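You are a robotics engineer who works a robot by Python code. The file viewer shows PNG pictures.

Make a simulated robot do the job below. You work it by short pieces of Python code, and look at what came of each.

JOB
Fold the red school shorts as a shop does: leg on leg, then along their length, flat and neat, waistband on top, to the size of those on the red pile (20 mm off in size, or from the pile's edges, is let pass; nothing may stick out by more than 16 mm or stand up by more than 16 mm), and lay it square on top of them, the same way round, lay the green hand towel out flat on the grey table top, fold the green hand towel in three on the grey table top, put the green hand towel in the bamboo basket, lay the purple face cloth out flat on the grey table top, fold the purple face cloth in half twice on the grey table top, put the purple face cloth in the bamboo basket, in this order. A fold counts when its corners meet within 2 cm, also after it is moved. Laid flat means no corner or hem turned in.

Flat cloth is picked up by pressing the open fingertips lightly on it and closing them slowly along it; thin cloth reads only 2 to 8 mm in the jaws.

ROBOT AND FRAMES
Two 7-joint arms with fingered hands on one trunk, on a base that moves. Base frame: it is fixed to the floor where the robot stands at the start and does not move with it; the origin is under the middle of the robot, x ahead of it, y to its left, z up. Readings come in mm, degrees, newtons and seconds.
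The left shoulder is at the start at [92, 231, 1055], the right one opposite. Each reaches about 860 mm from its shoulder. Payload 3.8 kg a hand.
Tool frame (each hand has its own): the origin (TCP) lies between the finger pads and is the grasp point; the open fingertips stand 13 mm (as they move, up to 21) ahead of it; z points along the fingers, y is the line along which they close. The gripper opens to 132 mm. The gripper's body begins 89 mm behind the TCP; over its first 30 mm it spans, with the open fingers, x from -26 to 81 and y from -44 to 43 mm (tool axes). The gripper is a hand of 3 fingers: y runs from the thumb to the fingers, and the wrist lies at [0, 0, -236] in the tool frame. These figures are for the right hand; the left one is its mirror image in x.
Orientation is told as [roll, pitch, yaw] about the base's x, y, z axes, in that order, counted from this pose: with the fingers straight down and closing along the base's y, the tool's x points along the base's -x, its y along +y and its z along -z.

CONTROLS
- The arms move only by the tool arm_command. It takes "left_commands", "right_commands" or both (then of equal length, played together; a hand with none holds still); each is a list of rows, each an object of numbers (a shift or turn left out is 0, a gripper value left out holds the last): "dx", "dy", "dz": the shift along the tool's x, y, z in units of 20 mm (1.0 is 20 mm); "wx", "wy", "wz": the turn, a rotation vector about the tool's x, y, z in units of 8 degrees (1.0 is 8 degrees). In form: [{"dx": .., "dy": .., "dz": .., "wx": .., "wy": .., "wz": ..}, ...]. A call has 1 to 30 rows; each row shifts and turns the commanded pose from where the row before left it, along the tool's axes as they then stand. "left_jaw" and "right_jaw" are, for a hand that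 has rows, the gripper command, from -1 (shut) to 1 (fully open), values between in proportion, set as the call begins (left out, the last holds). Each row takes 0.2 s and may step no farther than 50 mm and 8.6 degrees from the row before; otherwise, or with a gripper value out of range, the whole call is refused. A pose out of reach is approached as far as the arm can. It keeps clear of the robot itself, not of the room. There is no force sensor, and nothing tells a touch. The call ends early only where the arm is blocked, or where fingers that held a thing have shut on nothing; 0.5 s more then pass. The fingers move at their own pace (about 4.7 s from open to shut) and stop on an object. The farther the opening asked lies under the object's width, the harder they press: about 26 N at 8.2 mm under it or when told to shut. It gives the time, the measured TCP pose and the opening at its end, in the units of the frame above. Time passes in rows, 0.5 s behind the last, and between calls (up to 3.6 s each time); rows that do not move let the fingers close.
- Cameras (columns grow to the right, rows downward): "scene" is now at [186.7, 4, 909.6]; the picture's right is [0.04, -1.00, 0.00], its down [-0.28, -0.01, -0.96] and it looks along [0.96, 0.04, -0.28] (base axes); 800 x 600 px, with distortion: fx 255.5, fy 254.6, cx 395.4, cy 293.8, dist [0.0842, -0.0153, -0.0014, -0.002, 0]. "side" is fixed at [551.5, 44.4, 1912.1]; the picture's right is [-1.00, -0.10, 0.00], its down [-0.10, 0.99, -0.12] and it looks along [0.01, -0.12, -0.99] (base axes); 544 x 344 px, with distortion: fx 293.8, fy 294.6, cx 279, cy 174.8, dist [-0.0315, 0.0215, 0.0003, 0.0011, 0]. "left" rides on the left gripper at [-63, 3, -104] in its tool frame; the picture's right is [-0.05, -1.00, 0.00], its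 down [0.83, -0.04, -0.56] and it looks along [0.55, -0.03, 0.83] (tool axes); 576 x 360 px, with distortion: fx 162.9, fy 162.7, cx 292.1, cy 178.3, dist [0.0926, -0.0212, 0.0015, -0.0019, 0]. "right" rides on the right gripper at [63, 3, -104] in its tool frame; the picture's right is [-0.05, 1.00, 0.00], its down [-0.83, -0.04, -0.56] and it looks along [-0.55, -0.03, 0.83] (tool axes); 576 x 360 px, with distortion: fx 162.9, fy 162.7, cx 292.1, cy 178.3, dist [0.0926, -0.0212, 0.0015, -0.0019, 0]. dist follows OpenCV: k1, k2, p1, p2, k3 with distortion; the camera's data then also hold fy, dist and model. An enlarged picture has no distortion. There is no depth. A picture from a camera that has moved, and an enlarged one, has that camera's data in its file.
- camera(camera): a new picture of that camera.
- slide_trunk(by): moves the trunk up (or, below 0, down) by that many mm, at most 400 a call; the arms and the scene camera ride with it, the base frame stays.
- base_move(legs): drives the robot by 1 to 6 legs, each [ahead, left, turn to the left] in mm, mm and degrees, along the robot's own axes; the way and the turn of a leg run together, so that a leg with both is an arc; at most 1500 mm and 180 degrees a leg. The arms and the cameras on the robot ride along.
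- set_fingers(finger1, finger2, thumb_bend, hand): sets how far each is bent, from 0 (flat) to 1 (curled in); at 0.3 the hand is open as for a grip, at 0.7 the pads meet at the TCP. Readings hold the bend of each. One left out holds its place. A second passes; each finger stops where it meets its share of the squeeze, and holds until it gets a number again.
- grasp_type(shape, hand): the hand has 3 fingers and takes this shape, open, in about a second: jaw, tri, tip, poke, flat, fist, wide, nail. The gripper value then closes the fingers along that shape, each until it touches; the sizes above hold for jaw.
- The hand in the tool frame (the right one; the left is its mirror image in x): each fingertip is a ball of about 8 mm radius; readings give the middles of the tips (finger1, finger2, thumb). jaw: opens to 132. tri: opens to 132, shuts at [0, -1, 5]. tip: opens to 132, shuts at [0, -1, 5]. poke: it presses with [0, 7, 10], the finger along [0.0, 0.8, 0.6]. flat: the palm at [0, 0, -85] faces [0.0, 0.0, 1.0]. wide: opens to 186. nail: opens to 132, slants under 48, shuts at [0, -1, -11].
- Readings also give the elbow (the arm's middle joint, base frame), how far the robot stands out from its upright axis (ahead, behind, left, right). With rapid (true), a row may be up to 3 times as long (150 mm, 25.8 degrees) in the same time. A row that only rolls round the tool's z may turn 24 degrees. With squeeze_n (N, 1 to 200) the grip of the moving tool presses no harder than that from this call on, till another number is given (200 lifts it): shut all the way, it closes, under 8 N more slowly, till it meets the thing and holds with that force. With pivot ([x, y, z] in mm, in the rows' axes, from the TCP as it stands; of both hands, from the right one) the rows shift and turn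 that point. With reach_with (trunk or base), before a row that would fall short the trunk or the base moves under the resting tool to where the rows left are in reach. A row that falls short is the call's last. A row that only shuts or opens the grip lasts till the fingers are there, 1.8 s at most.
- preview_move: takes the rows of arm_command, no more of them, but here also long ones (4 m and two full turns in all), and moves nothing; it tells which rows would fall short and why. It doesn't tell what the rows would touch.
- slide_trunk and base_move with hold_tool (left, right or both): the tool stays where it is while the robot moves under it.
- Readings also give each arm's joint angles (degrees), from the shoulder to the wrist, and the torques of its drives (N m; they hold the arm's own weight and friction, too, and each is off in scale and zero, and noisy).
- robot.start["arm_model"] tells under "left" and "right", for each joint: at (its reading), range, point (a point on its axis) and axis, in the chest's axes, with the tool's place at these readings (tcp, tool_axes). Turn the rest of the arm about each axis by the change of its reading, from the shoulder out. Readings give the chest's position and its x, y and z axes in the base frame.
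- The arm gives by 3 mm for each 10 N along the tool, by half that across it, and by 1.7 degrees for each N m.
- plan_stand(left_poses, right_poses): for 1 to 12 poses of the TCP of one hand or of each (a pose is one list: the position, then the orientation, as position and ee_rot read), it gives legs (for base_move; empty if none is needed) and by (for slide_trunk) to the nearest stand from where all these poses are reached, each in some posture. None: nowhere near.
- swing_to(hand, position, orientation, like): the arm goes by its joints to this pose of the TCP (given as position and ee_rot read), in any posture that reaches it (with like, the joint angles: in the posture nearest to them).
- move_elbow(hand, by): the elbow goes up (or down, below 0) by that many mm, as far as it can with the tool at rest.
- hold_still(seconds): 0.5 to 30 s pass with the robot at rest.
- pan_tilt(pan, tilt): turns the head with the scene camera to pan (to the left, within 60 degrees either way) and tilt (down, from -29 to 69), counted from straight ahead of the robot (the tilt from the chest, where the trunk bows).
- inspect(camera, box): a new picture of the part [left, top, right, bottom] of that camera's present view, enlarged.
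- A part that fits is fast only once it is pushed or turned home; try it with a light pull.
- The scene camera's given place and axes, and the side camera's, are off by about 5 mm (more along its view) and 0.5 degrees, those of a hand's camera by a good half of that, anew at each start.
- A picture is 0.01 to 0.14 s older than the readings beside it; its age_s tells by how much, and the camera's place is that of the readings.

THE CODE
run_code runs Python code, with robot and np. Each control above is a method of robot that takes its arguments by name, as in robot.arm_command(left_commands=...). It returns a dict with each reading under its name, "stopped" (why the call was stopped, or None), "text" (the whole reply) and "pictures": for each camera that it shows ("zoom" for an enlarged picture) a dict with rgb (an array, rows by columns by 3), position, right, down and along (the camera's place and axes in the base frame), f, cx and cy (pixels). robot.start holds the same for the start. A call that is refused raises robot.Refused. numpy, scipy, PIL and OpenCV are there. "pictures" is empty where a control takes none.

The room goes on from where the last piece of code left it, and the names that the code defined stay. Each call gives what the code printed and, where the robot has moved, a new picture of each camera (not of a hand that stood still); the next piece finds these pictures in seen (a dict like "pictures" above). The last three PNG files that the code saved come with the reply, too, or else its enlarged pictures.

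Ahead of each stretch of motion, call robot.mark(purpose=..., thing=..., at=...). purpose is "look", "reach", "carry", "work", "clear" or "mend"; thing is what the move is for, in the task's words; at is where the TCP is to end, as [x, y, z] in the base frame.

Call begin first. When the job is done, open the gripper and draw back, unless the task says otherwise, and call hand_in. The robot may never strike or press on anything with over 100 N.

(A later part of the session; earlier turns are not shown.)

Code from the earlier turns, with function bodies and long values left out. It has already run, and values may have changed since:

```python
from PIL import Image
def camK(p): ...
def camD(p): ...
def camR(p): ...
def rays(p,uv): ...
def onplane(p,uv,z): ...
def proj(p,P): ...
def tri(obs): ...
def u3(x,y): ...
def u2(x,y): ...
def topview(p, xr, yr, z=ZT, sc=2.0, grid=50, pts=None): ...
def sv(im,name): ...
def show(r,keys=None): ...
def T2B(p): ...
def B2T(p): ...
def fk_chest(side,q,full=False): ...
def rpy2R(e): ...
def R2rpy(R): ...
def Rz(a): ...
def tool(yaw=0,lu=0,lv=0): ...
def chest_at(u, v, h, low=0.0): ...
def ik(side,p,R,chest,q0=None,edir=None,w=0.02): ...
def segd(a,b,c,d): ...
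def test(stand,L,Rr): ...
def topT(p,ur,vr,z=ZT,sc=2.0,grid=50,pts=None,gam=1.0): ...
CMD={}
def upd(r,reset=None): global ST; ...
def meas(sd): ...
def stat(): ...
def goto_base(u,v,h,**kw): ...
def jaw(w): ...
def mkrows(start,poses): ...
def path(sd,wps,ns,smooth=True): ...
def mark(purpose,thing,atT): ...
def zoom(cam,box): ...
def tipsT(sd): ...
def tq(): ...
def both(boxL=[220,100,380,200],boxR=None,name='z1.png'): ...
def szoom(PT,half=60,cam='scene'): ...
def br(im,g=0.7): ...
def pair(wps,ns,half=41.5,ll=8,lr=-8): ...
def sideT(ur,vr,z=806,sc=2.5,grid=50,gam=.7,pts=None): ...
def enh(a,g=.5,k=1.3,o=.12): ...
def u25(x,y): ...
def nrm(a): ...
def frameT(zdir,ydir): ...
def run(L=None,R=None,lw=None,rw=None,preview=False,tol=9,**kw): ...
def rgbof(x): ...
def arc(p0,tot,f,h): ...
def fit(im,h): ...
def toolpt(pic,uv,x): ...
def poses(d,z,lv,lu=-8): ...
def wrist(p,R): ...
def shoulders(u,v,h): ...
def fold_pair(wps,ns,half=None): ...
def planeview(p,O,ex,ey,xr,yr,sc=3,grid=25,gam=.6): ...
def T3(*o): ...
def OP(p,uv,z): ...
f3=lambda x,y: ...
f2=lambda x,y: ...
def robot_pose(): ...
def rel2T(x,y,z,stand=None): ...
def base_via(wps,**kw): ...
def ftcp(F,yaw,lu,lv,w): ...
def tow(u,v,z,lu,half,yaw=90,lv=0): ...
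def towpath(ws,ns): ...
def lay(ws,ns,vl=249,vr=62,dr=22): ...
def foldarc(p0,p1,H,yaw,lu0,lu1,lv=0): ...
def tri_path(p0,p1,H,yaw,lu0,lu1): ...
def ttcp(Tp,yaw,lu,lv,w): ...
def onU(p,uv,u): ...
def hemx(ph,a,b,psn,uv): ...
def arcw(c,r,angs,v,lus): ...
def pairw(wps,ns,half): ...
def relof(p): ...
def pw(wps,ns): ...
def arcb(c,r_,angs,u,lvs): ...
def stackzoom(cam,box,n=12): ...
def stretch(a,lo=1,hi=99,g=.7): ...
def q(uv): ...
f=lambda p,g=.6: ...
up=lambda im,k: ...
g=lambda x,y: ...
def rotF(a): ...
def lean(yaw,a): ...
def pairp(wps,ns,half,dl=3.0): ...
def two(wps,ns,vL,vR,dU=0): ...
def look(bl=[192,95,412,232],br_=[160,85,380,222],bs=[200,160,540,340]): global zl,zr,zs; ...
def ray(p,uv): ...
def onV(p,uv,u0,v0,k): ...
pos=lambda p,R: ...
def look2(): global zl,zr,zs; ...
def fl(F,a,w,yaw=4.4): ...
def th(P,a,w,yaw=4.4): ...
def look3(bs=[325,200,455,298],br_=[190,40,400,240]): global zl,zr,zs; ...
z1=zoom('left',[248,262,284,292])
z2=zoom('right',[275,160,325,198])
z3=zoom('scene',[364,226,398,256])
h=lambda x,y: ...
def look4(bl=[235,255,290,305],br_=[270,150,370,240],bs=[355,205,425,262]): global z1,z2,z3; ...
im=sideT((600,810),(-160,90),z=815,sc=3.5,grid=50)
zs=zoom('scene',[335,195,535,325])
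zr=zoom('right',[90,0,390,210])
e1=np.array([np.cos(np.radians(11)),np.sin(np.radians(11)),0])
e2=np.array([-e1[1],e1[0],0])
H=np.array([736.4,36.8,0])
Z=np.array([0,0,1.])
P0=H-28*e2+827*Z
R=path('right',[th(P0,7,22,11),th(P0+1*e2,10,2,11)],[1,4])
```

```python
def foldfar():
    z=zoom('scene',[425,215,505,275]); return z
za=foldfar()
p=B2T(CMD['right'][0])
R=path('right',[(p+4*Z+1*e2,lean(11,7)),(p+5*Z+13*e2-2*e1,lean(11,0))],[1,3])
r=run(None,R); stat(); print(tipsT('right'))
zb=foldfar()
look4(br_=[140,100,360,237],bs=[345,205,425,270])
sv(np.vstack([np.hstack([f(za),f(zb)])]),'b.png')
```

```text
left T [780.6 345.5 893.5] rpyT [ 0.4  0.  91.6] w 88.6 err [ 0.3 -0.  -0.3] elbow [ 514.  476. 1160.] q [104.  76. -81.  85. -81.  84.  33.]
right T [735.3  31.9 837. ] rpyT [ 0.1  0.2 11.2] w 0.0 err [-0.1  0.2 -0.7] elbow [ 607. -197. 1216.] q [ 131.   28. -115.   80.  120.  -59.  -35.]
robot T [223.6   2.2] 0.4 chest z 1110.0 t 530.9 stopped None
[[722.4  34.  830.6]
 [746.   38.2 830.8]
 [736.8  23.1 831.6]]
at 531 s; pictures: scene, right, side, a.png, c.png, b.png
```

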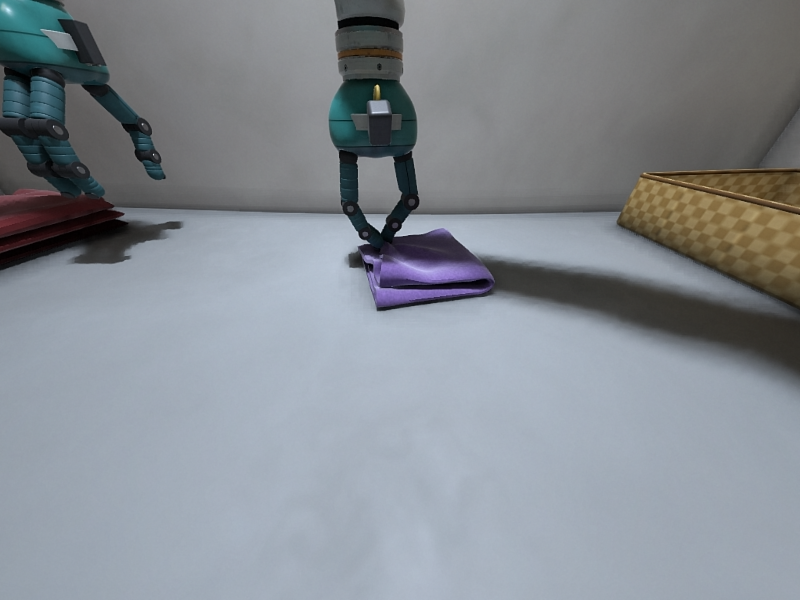

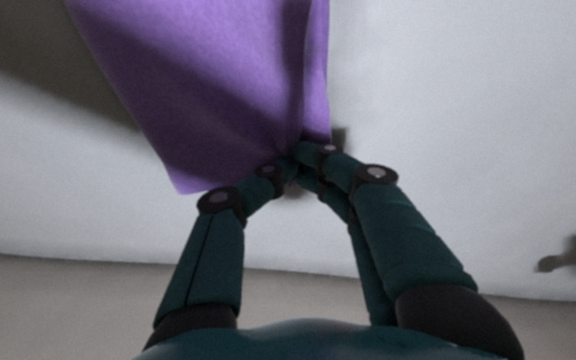

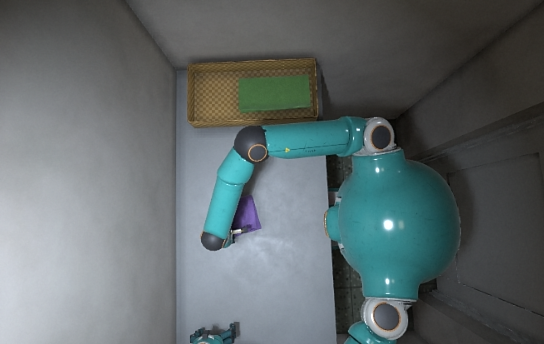

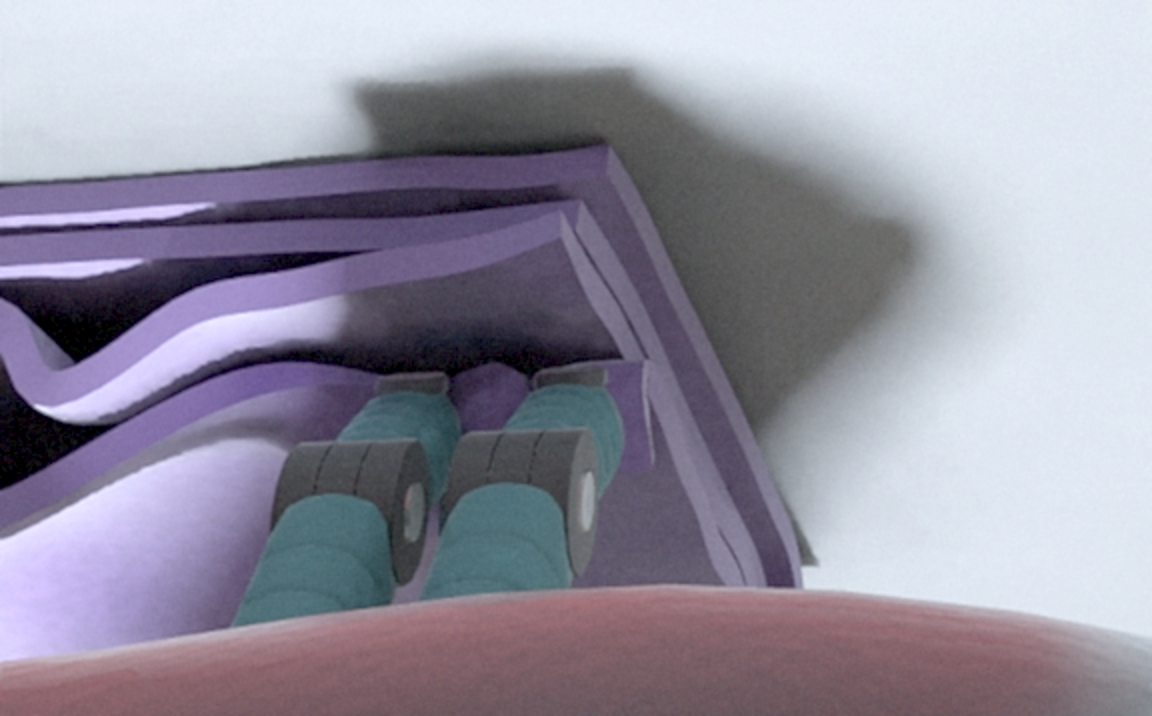

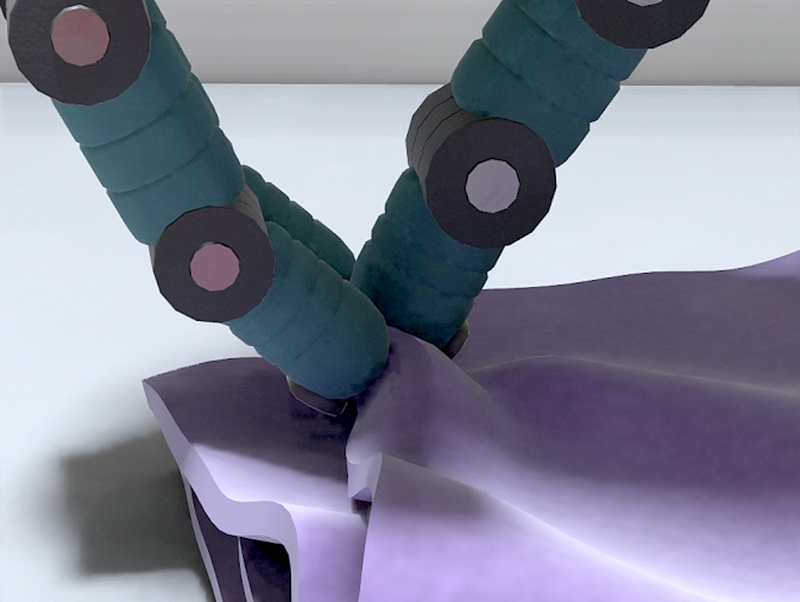

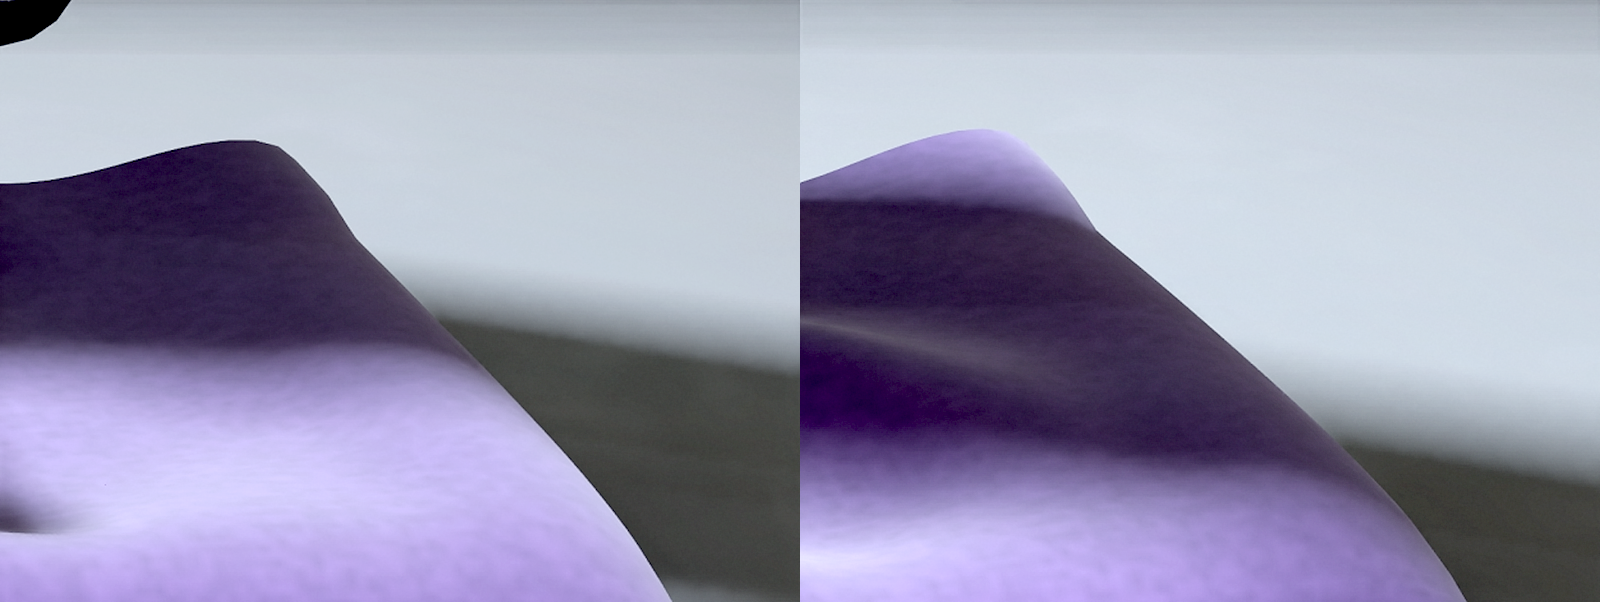

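```python
mark('clear','purple face cloth',(730,50,850))
T0=np.array([736.8,23.5,0])
R=path('right',[th(T0+826.5*Z,6,0,11)],[2]); r=run(None,R)
R=path('right',[th(T0+826.5*Z,8,34,11),th(T0+826.5*Z,8,34,11),th(T0+848*Z,-4,34,12)],[6,1,3])
r=run(None,R,rw=34); stat(); print(tipsT('right'))
look4(br_=[255,130,355,230],bs=[340,205,420,270])
```

```text
left T [780.6 345.7 893.6] rpyT [ 0.4  0.  91.6] w 88.6 err [ 0.3  0.2 -0.2] elbow [ 514.  476. 1160.] q [104.  76. -81.  85. -81.  84.  33.]
right T [731.2  49.3 849.5] rpyT [-3.8 -0.2 12. ] w 34.7 err [-0.2  0.2 -0.7] elbow [ 601. -170. 1222.] q [ 133.   23. -115.   78.  121.  -63.  -34.]
robot T [223.6   2.2] 0.4 chest z 1109.6 t 535.0 stopped None
[[714.4  70.8 842.4]
 [738.1  75.7 842.8]
 [736.7  24.3 846.6]]
at 535 s; pictures: scene, right, side, a.png, b.png, c.png
```

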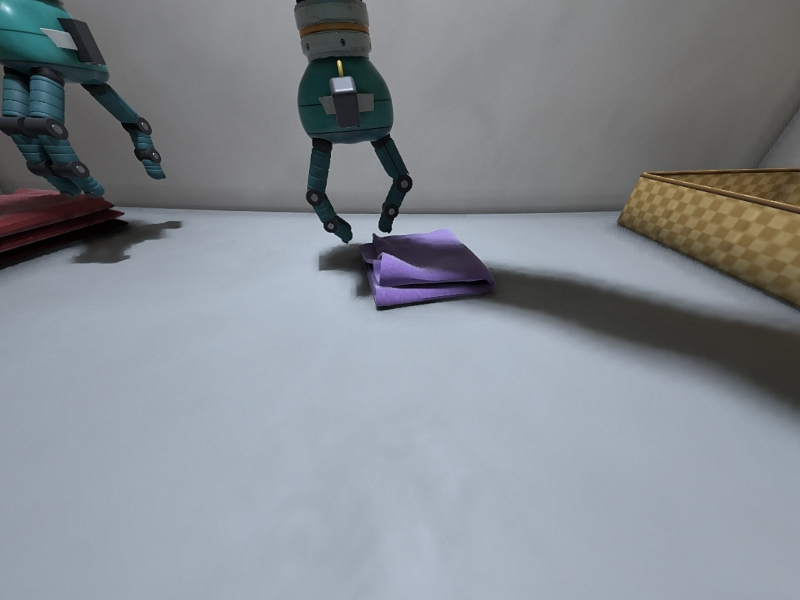

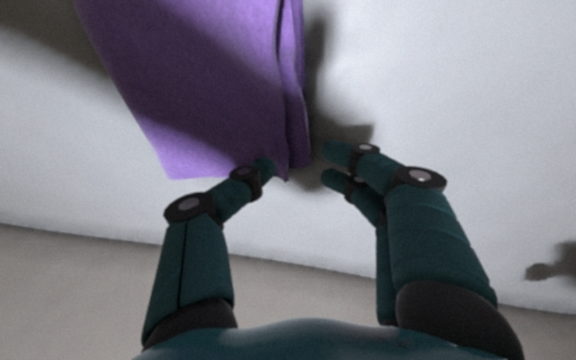

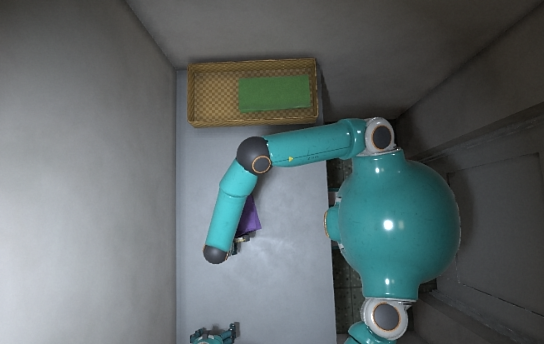

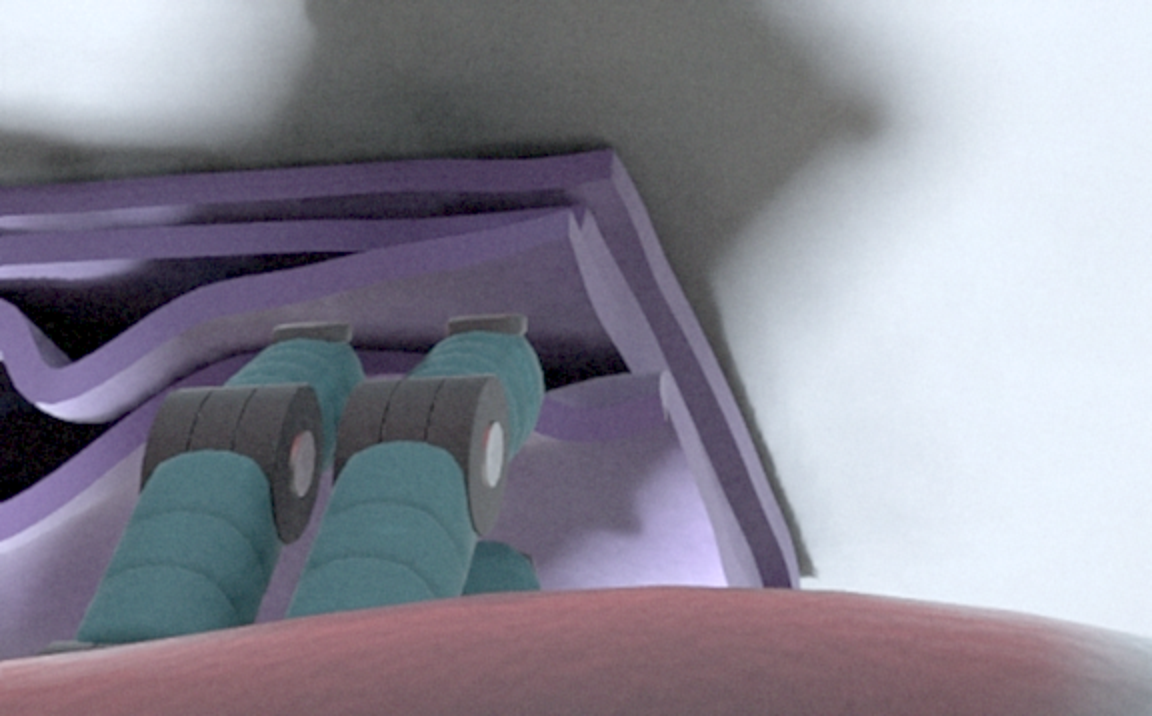

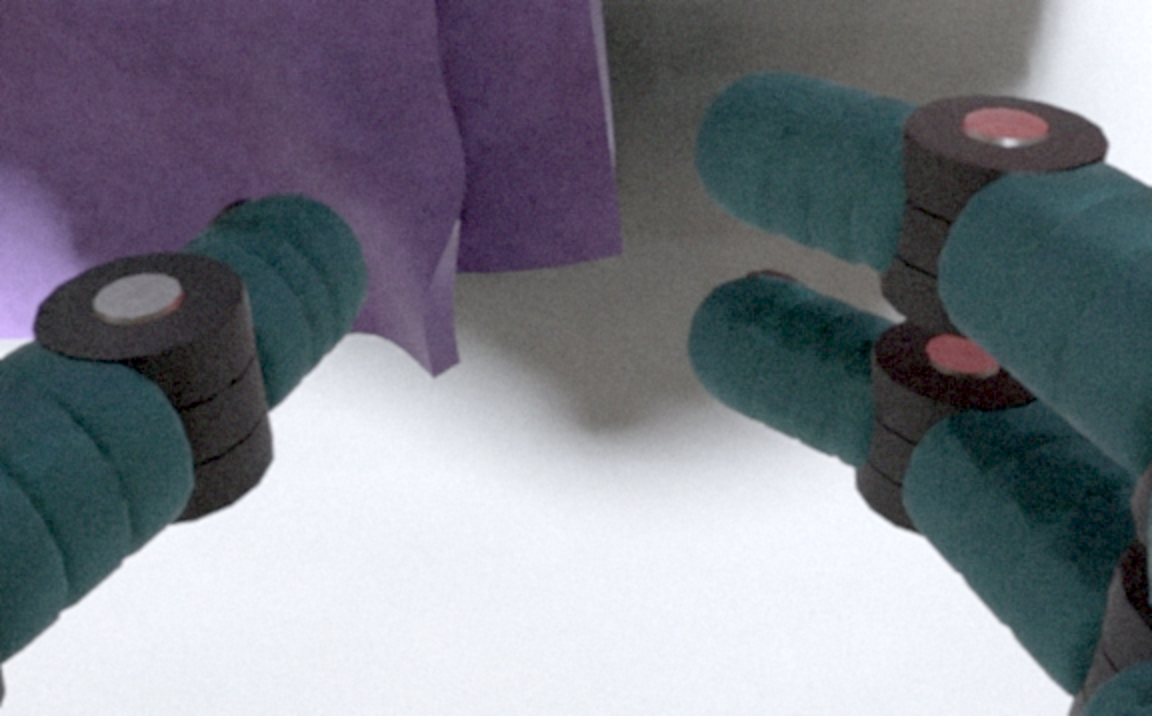

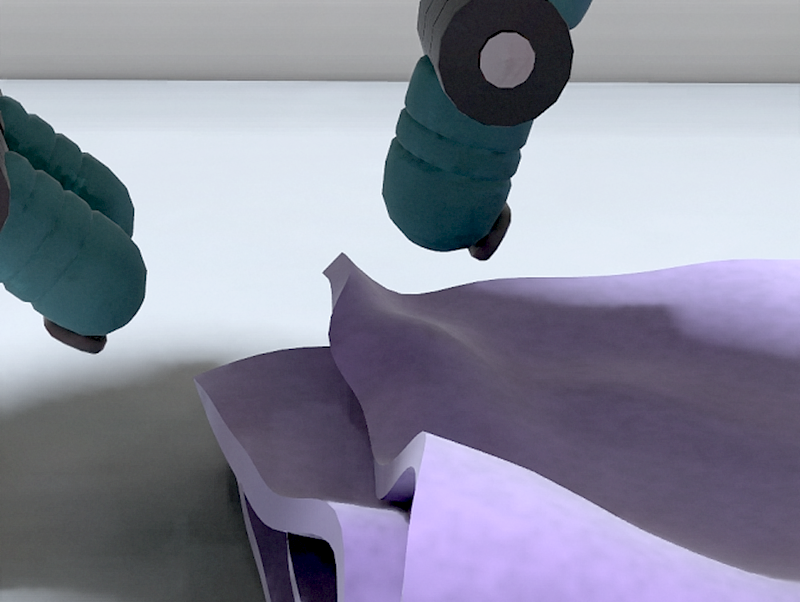

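```python
zl=zoom('left',[192,250,292,312]); sv(np.array(Image.fromarray(f(zl)).resize((1152,716),Image.BICUBIC)),'a.png')
zs=zoom('scene',[335,195,515,325]); sv(f(zs),'c.png')
im=sideT((600,810),(-160,90),z=820,sc=3.5,grid=50); 
pr=robot.camera(camera='right')['pictures']['right']
tv=topT(pr,(600,810),(-160,90),z=822,sc=3.5,grid=50,gam=.6)
sv(np.hstack([im,tv]),'b.png')
print('BR',T3((z1,h(660,425)),(z3,(343,253))),'TR',T3((z1,h(570,238)),(z3,(195,378))),'BL',OP(z1,h(612,150),804.5))
```

```text
BR (array([757.,  39., 831.]), [1.8, 1.8]) TR (array([743.,  60., 817.]), [2.1, 2.1]) BL [[747.1  55.6 804.5]]
at 535 s; pictures: a.png, c.png, b.png
```

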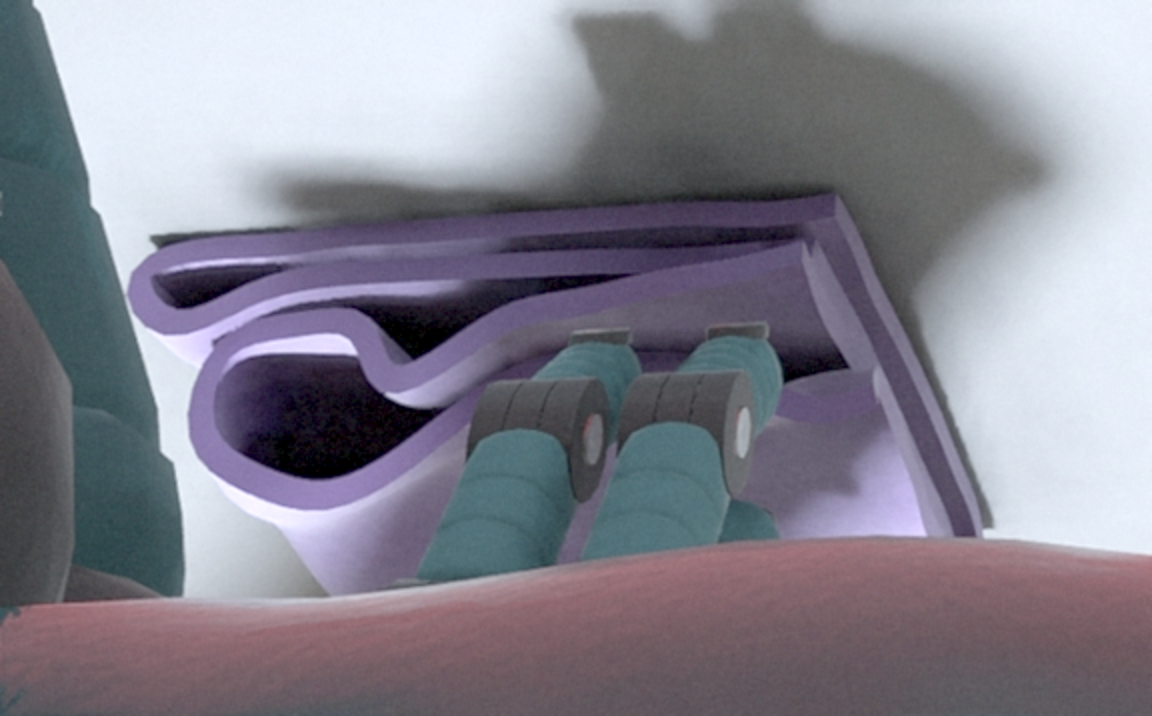

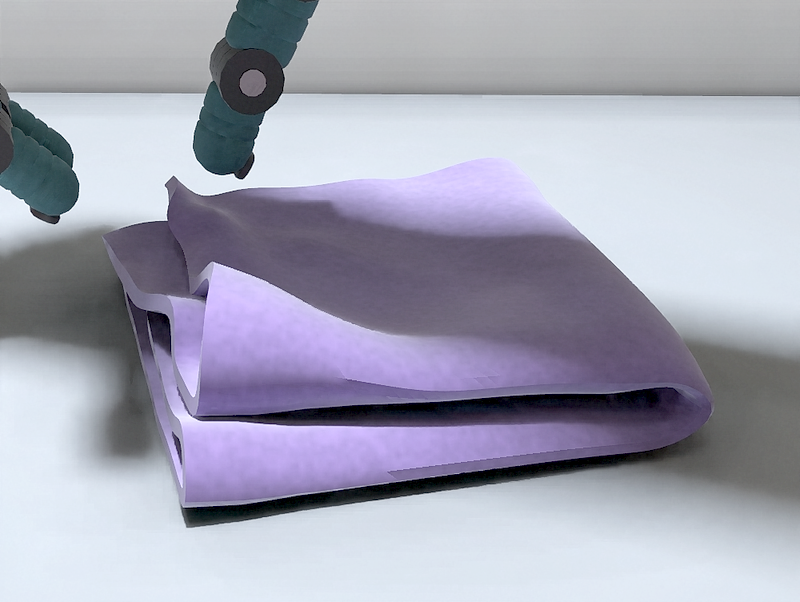

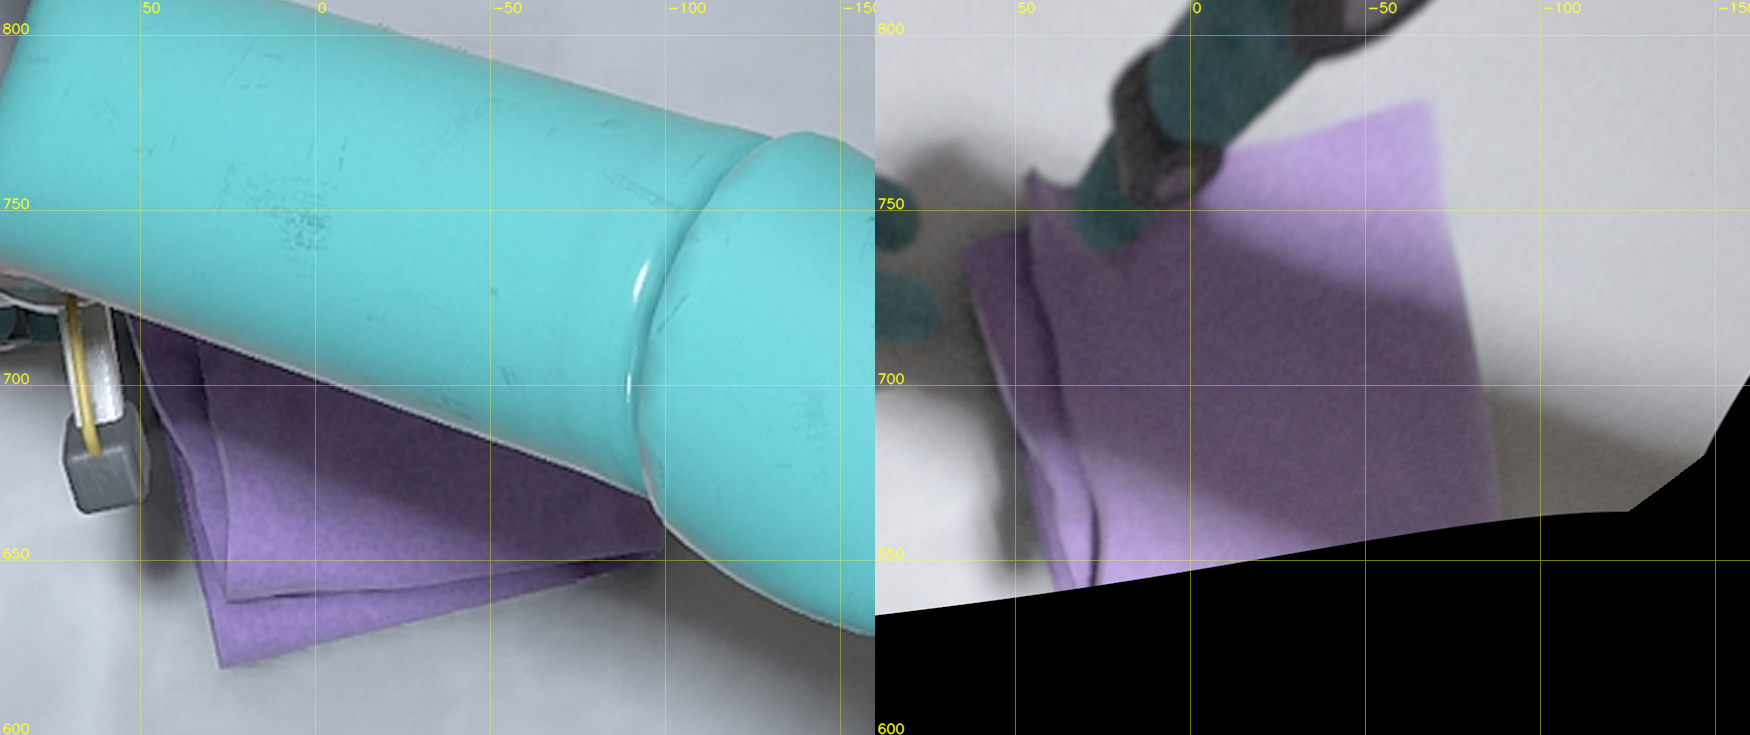

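```python
e1=np.array([np.cos(np.radians(13)),np.sin(np.radians(13)),0]); e2=np.array([-e1[1],e1[0],0])
W=np.array([677.,32.5,0])
mark('mend','purple face cloth',th(W+822*Z,-8,34,12)[0])
R=path('right',[th([715,29,860],-6,34,12),th(W+856*Z,-8,34,12),th(W+836*Z,-8,34,12),th(W+2*e1+822*Z,-8,34,12)],[2,3,2,3])
R+= [R[-1]]*2
r=run(None,R); stat(); print(tipsT('right'))
def look5():
    global zl,zs,zr
    zl=zoom('left',[192,250,292,312]); sv(np.array(Image.fromarray(f(zl)).resize((1152,716),Image.BICUBIC)),'a.png')
    zs=zoom('scene',[335,195,515,325]); sv(f(zs),'c.png')
    im=sideT((600,810),(-140,110),z=820,sc=3.5,grid=50); 
    zr=robot.camera(camera='right')['pictures']['right']
    tv=topT(zr,(600,810),(-140,110),z=822,sc=3.5,grid=50,gam=.6)
    sv(np.hstack([im,tv]),'b.png')
look5()
```

```text
left T [780.4 345.7 893.6] rpyT [ 0.4  0.  91.6] w 88.6 err [ 0.1  0.1 -0.2] elbow [ 514.  475. 1160.] q [104.  76. -81.  85. -81.  84.  33.]
right T [673.4  58.8 822.1] rpyT [-7.9  0.  12. ] w 34.7 err [-0.   0.2 -0.2] elbow [ 594. -144. 1226.] q [ 135.   19. -117.   86.  117.  -60.  -21.]
robot T [223.6   2.2] 0.4 chest z 1110.6 t 538.0 stopped None
[[656.7  79.8 813.3]
 [680.4  84.7 813.6]
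 [679.   33.7 821. ]]
at 538 s; pictures: scene, right, side, a.png, c.png, b.png
```

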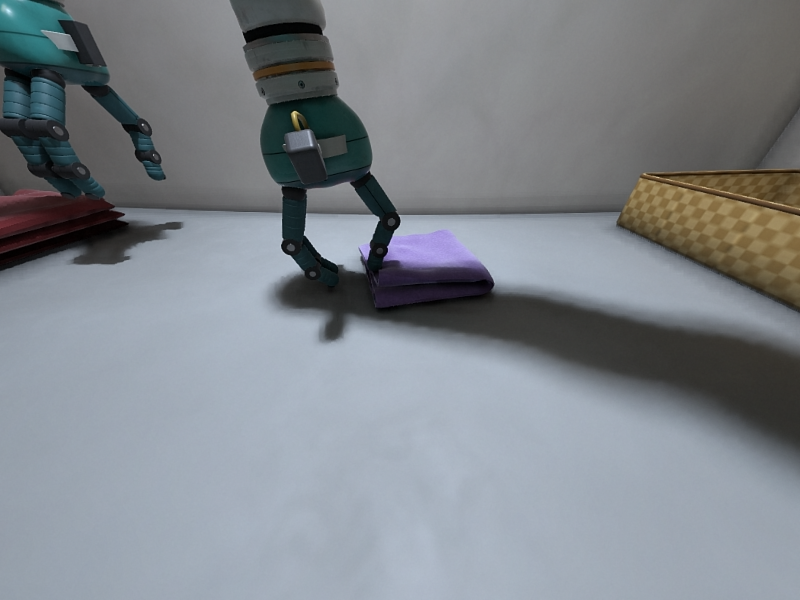

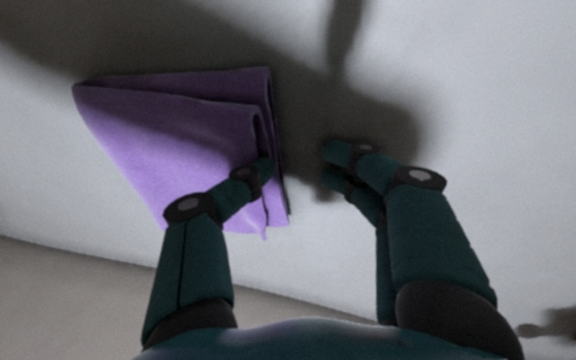

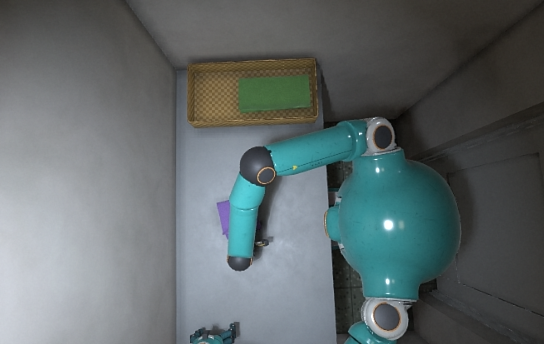

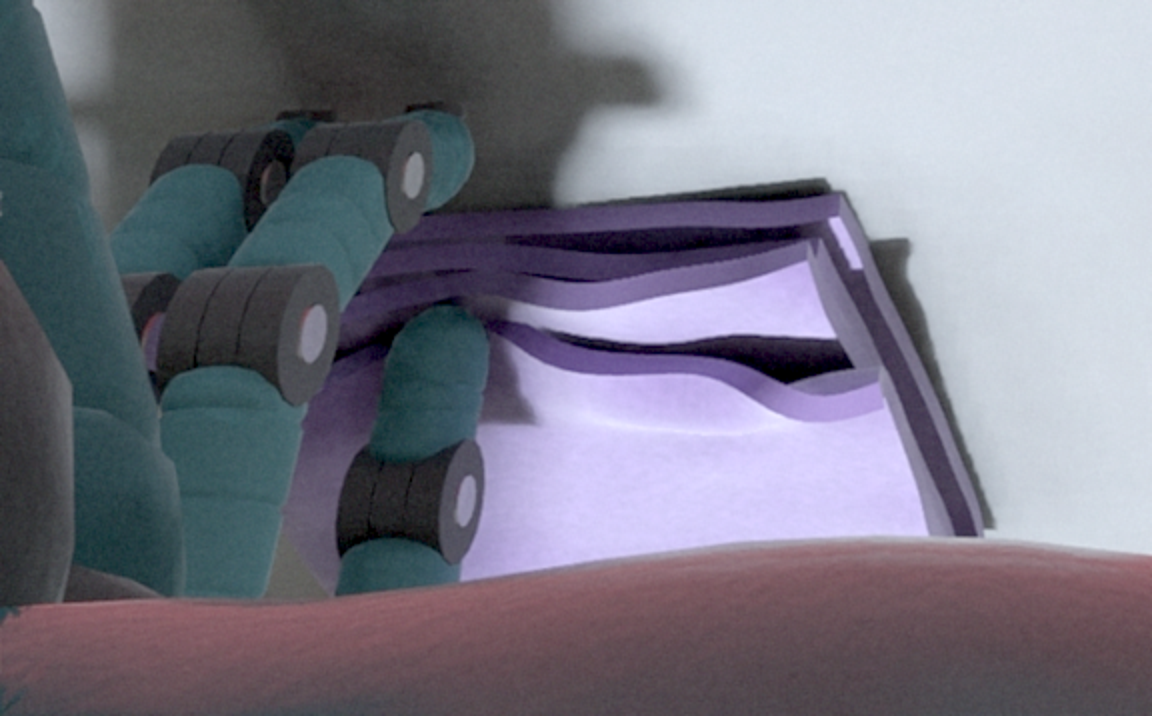

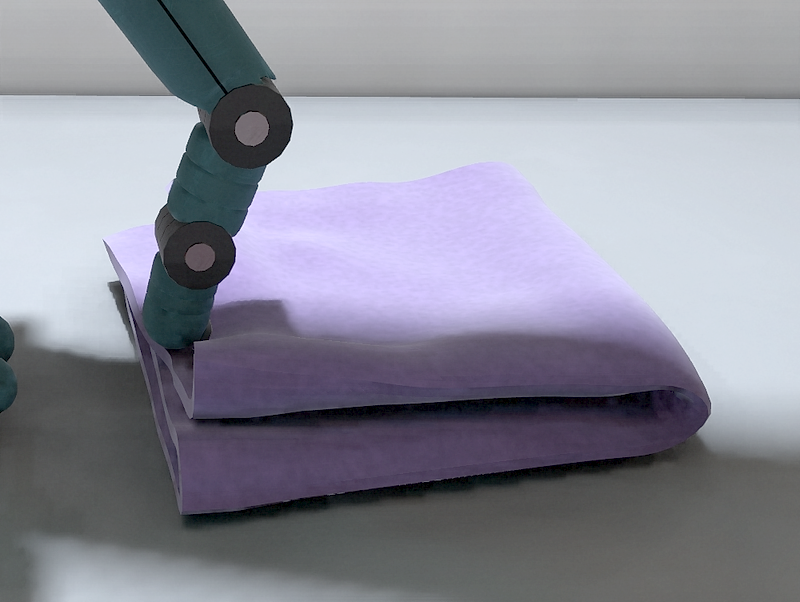

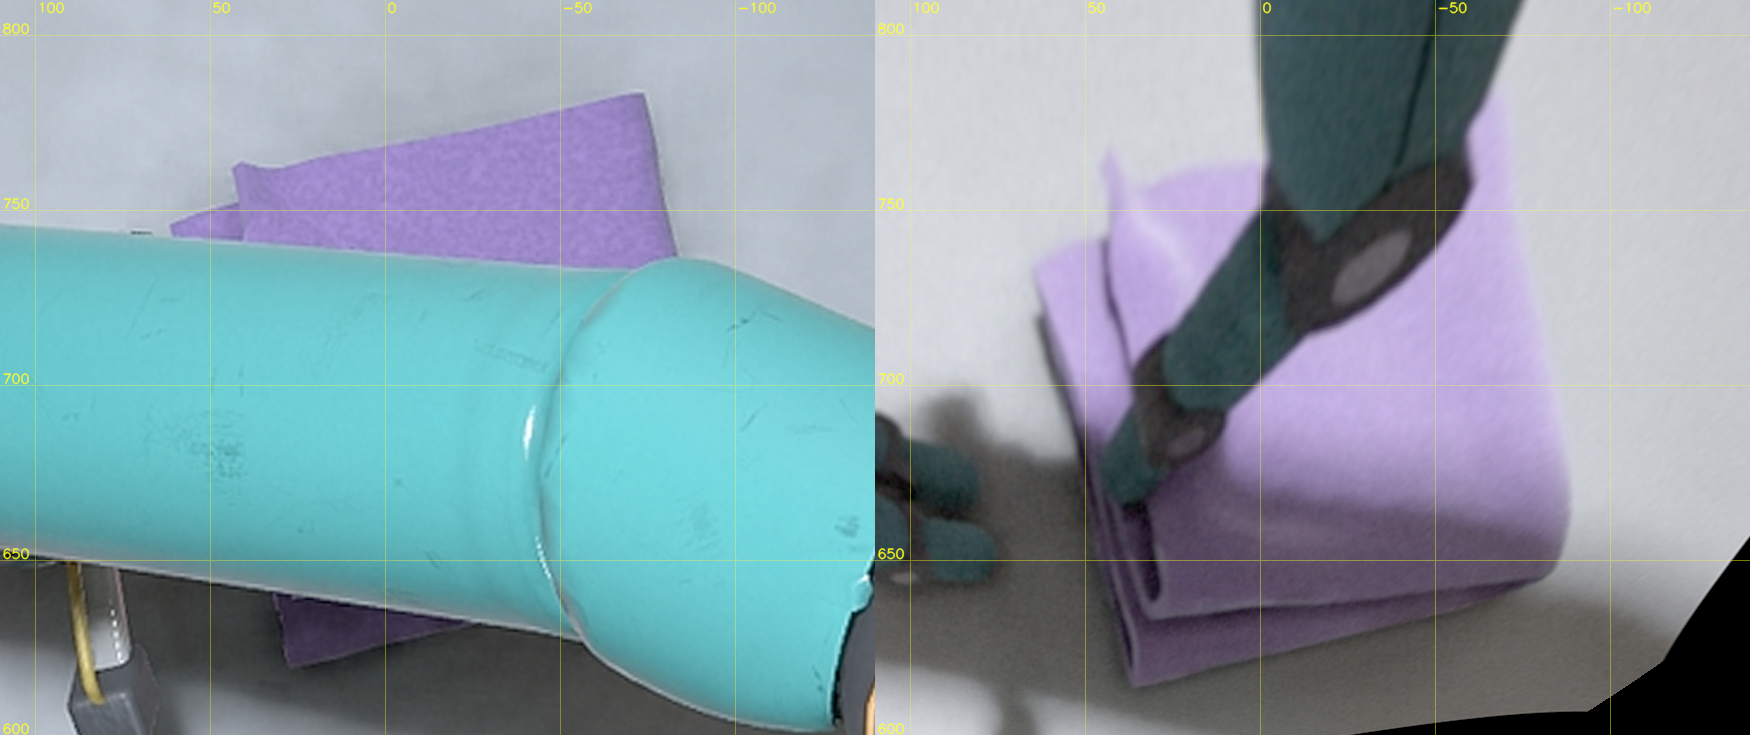

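```python
z2=zoom('right',[200,70,340,245]); sv(np.array(Image.fromarray(f(z2,.5)).resize((1152,716),Image.BICUBIC)),'b.png')
z2=zoom('right',[225,95,310,175]); sv(np.array(Image.fromarray(f(z2,.5)).resize((1152,716),Image.BICUBIC)),'a.png')
z3=zoom('scene',[350,245,400,312]); sv(f(z3,.5),'c.png')
```

```text
at 538 s; pictures: b.png, a.png, c.png
```

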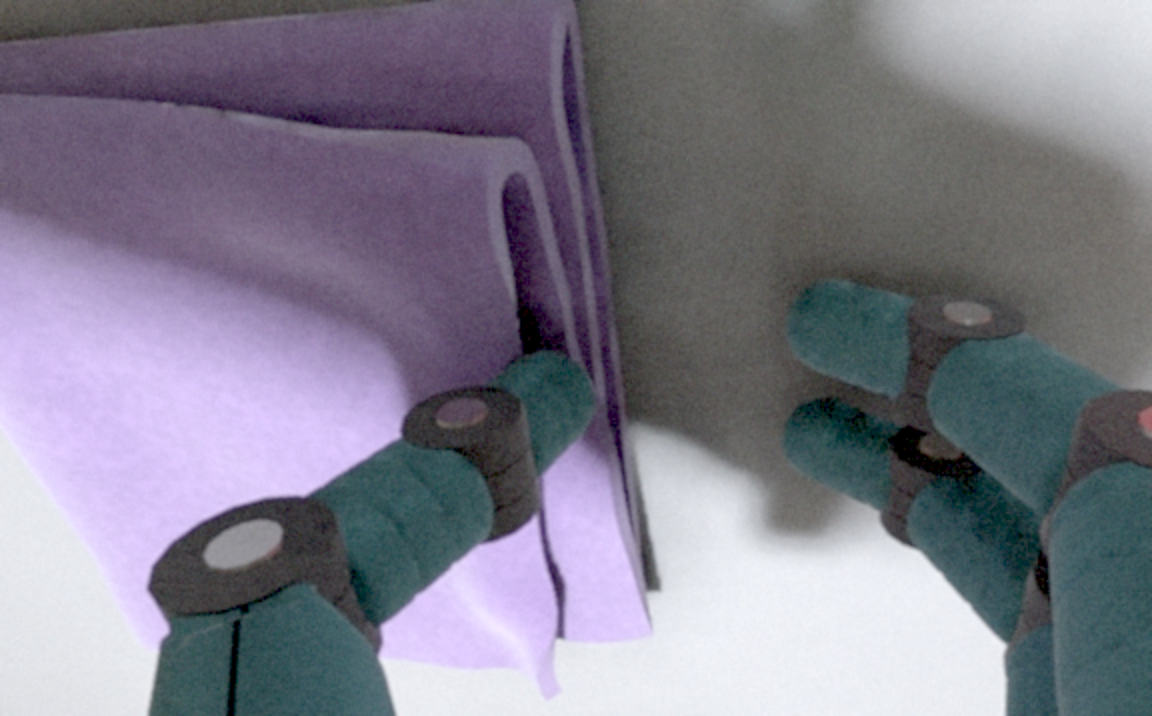

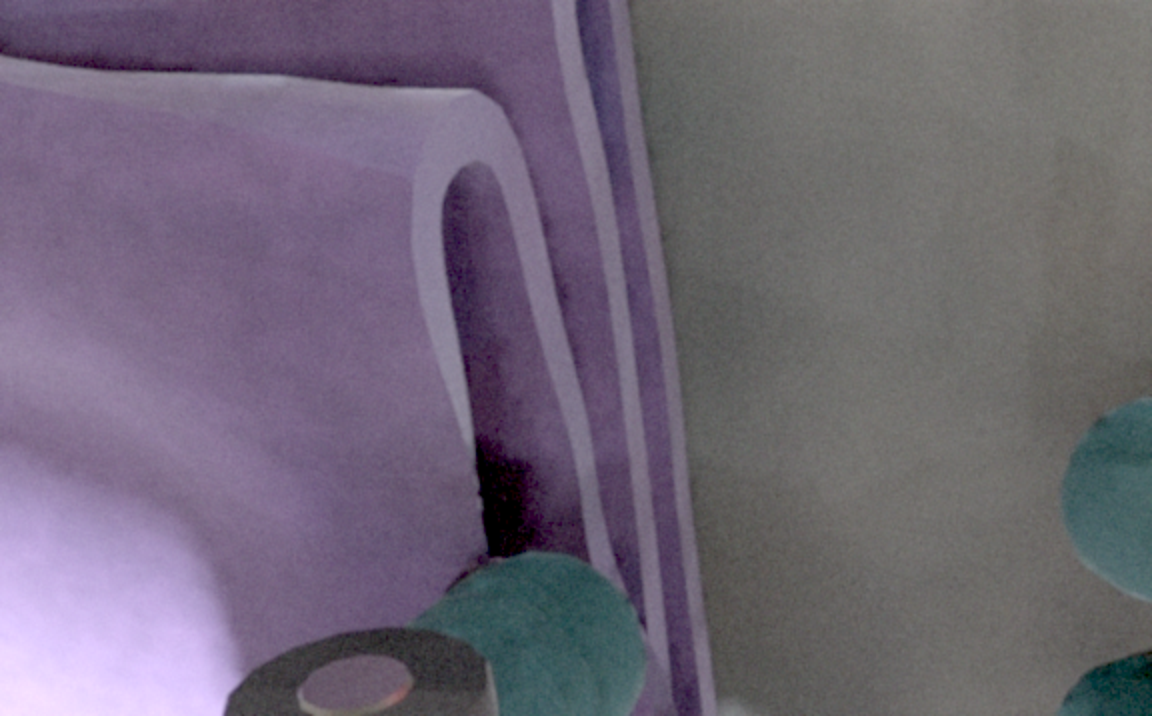

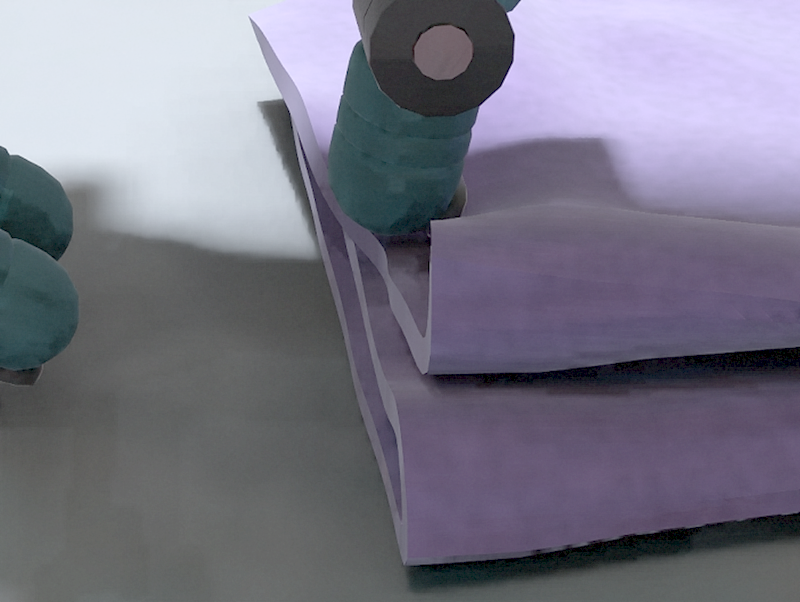

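```python
R=path('right',[th(W+2*e1+815.5*Z,-2,34,12)],[3]); R+=[R[-1]]*2
r=run(None,R); stat(); print(tipsT('right'))
z3=zoom('scene',[350,245,400,312]); a=f(z3,.5)
R=path('right',[th(W+2*e1+856*Z,-4,34,12)],[4])
r=run(None,R); stat()
look5()
```

```text
left T [780.2 345.8 893.7] rpyT [ 0.3  0.  91.6] w 88.6 err [-0.1  0.2 -0.1] elbow [ 514.  476. 1159.] q [104.  76. -81.  85. -81.  84.  33.]
right T [673.5  58.9 820.2] rpyT [-2.2  0.  11.9] w 34.8 err [-0.1  0.4  1.6] elbow [ 599. -165. 1228.] q [ 135.   23. -117.   90.  118.  -54.  -23.]
robot T [223.6   2.2] 0.4 chest z 1109.0 t 539.0 stopped None
[[656.6  80.6 813.8]
 [680.3  85.5 814.2]
 [678.9  34.  816.6]]
left T [780.5 345.6 893.7] rpyT [ 0.3  0.  91.6] w 88.6 err [ 0.2  0.1 -0.1] elbow [ 514.  476. 1159.] q [104.  76. -81.  85. -81.  84.  33.]
right T [673.4  58.4 857.2] rpyT [-4.  0. 12.] w 33.8 err [-0.1 -0.2 -1. ] elbow [ 591. -169. 1248.] q [ 138.   24. -114.   90.  119.  -59.  -23.]
robot T [223.6   2.2] 0.4 chest z 1108.9 t 540.2 stopped None
at 540 s; pictures: scene, right, side, a.png, c.png, b.png
```

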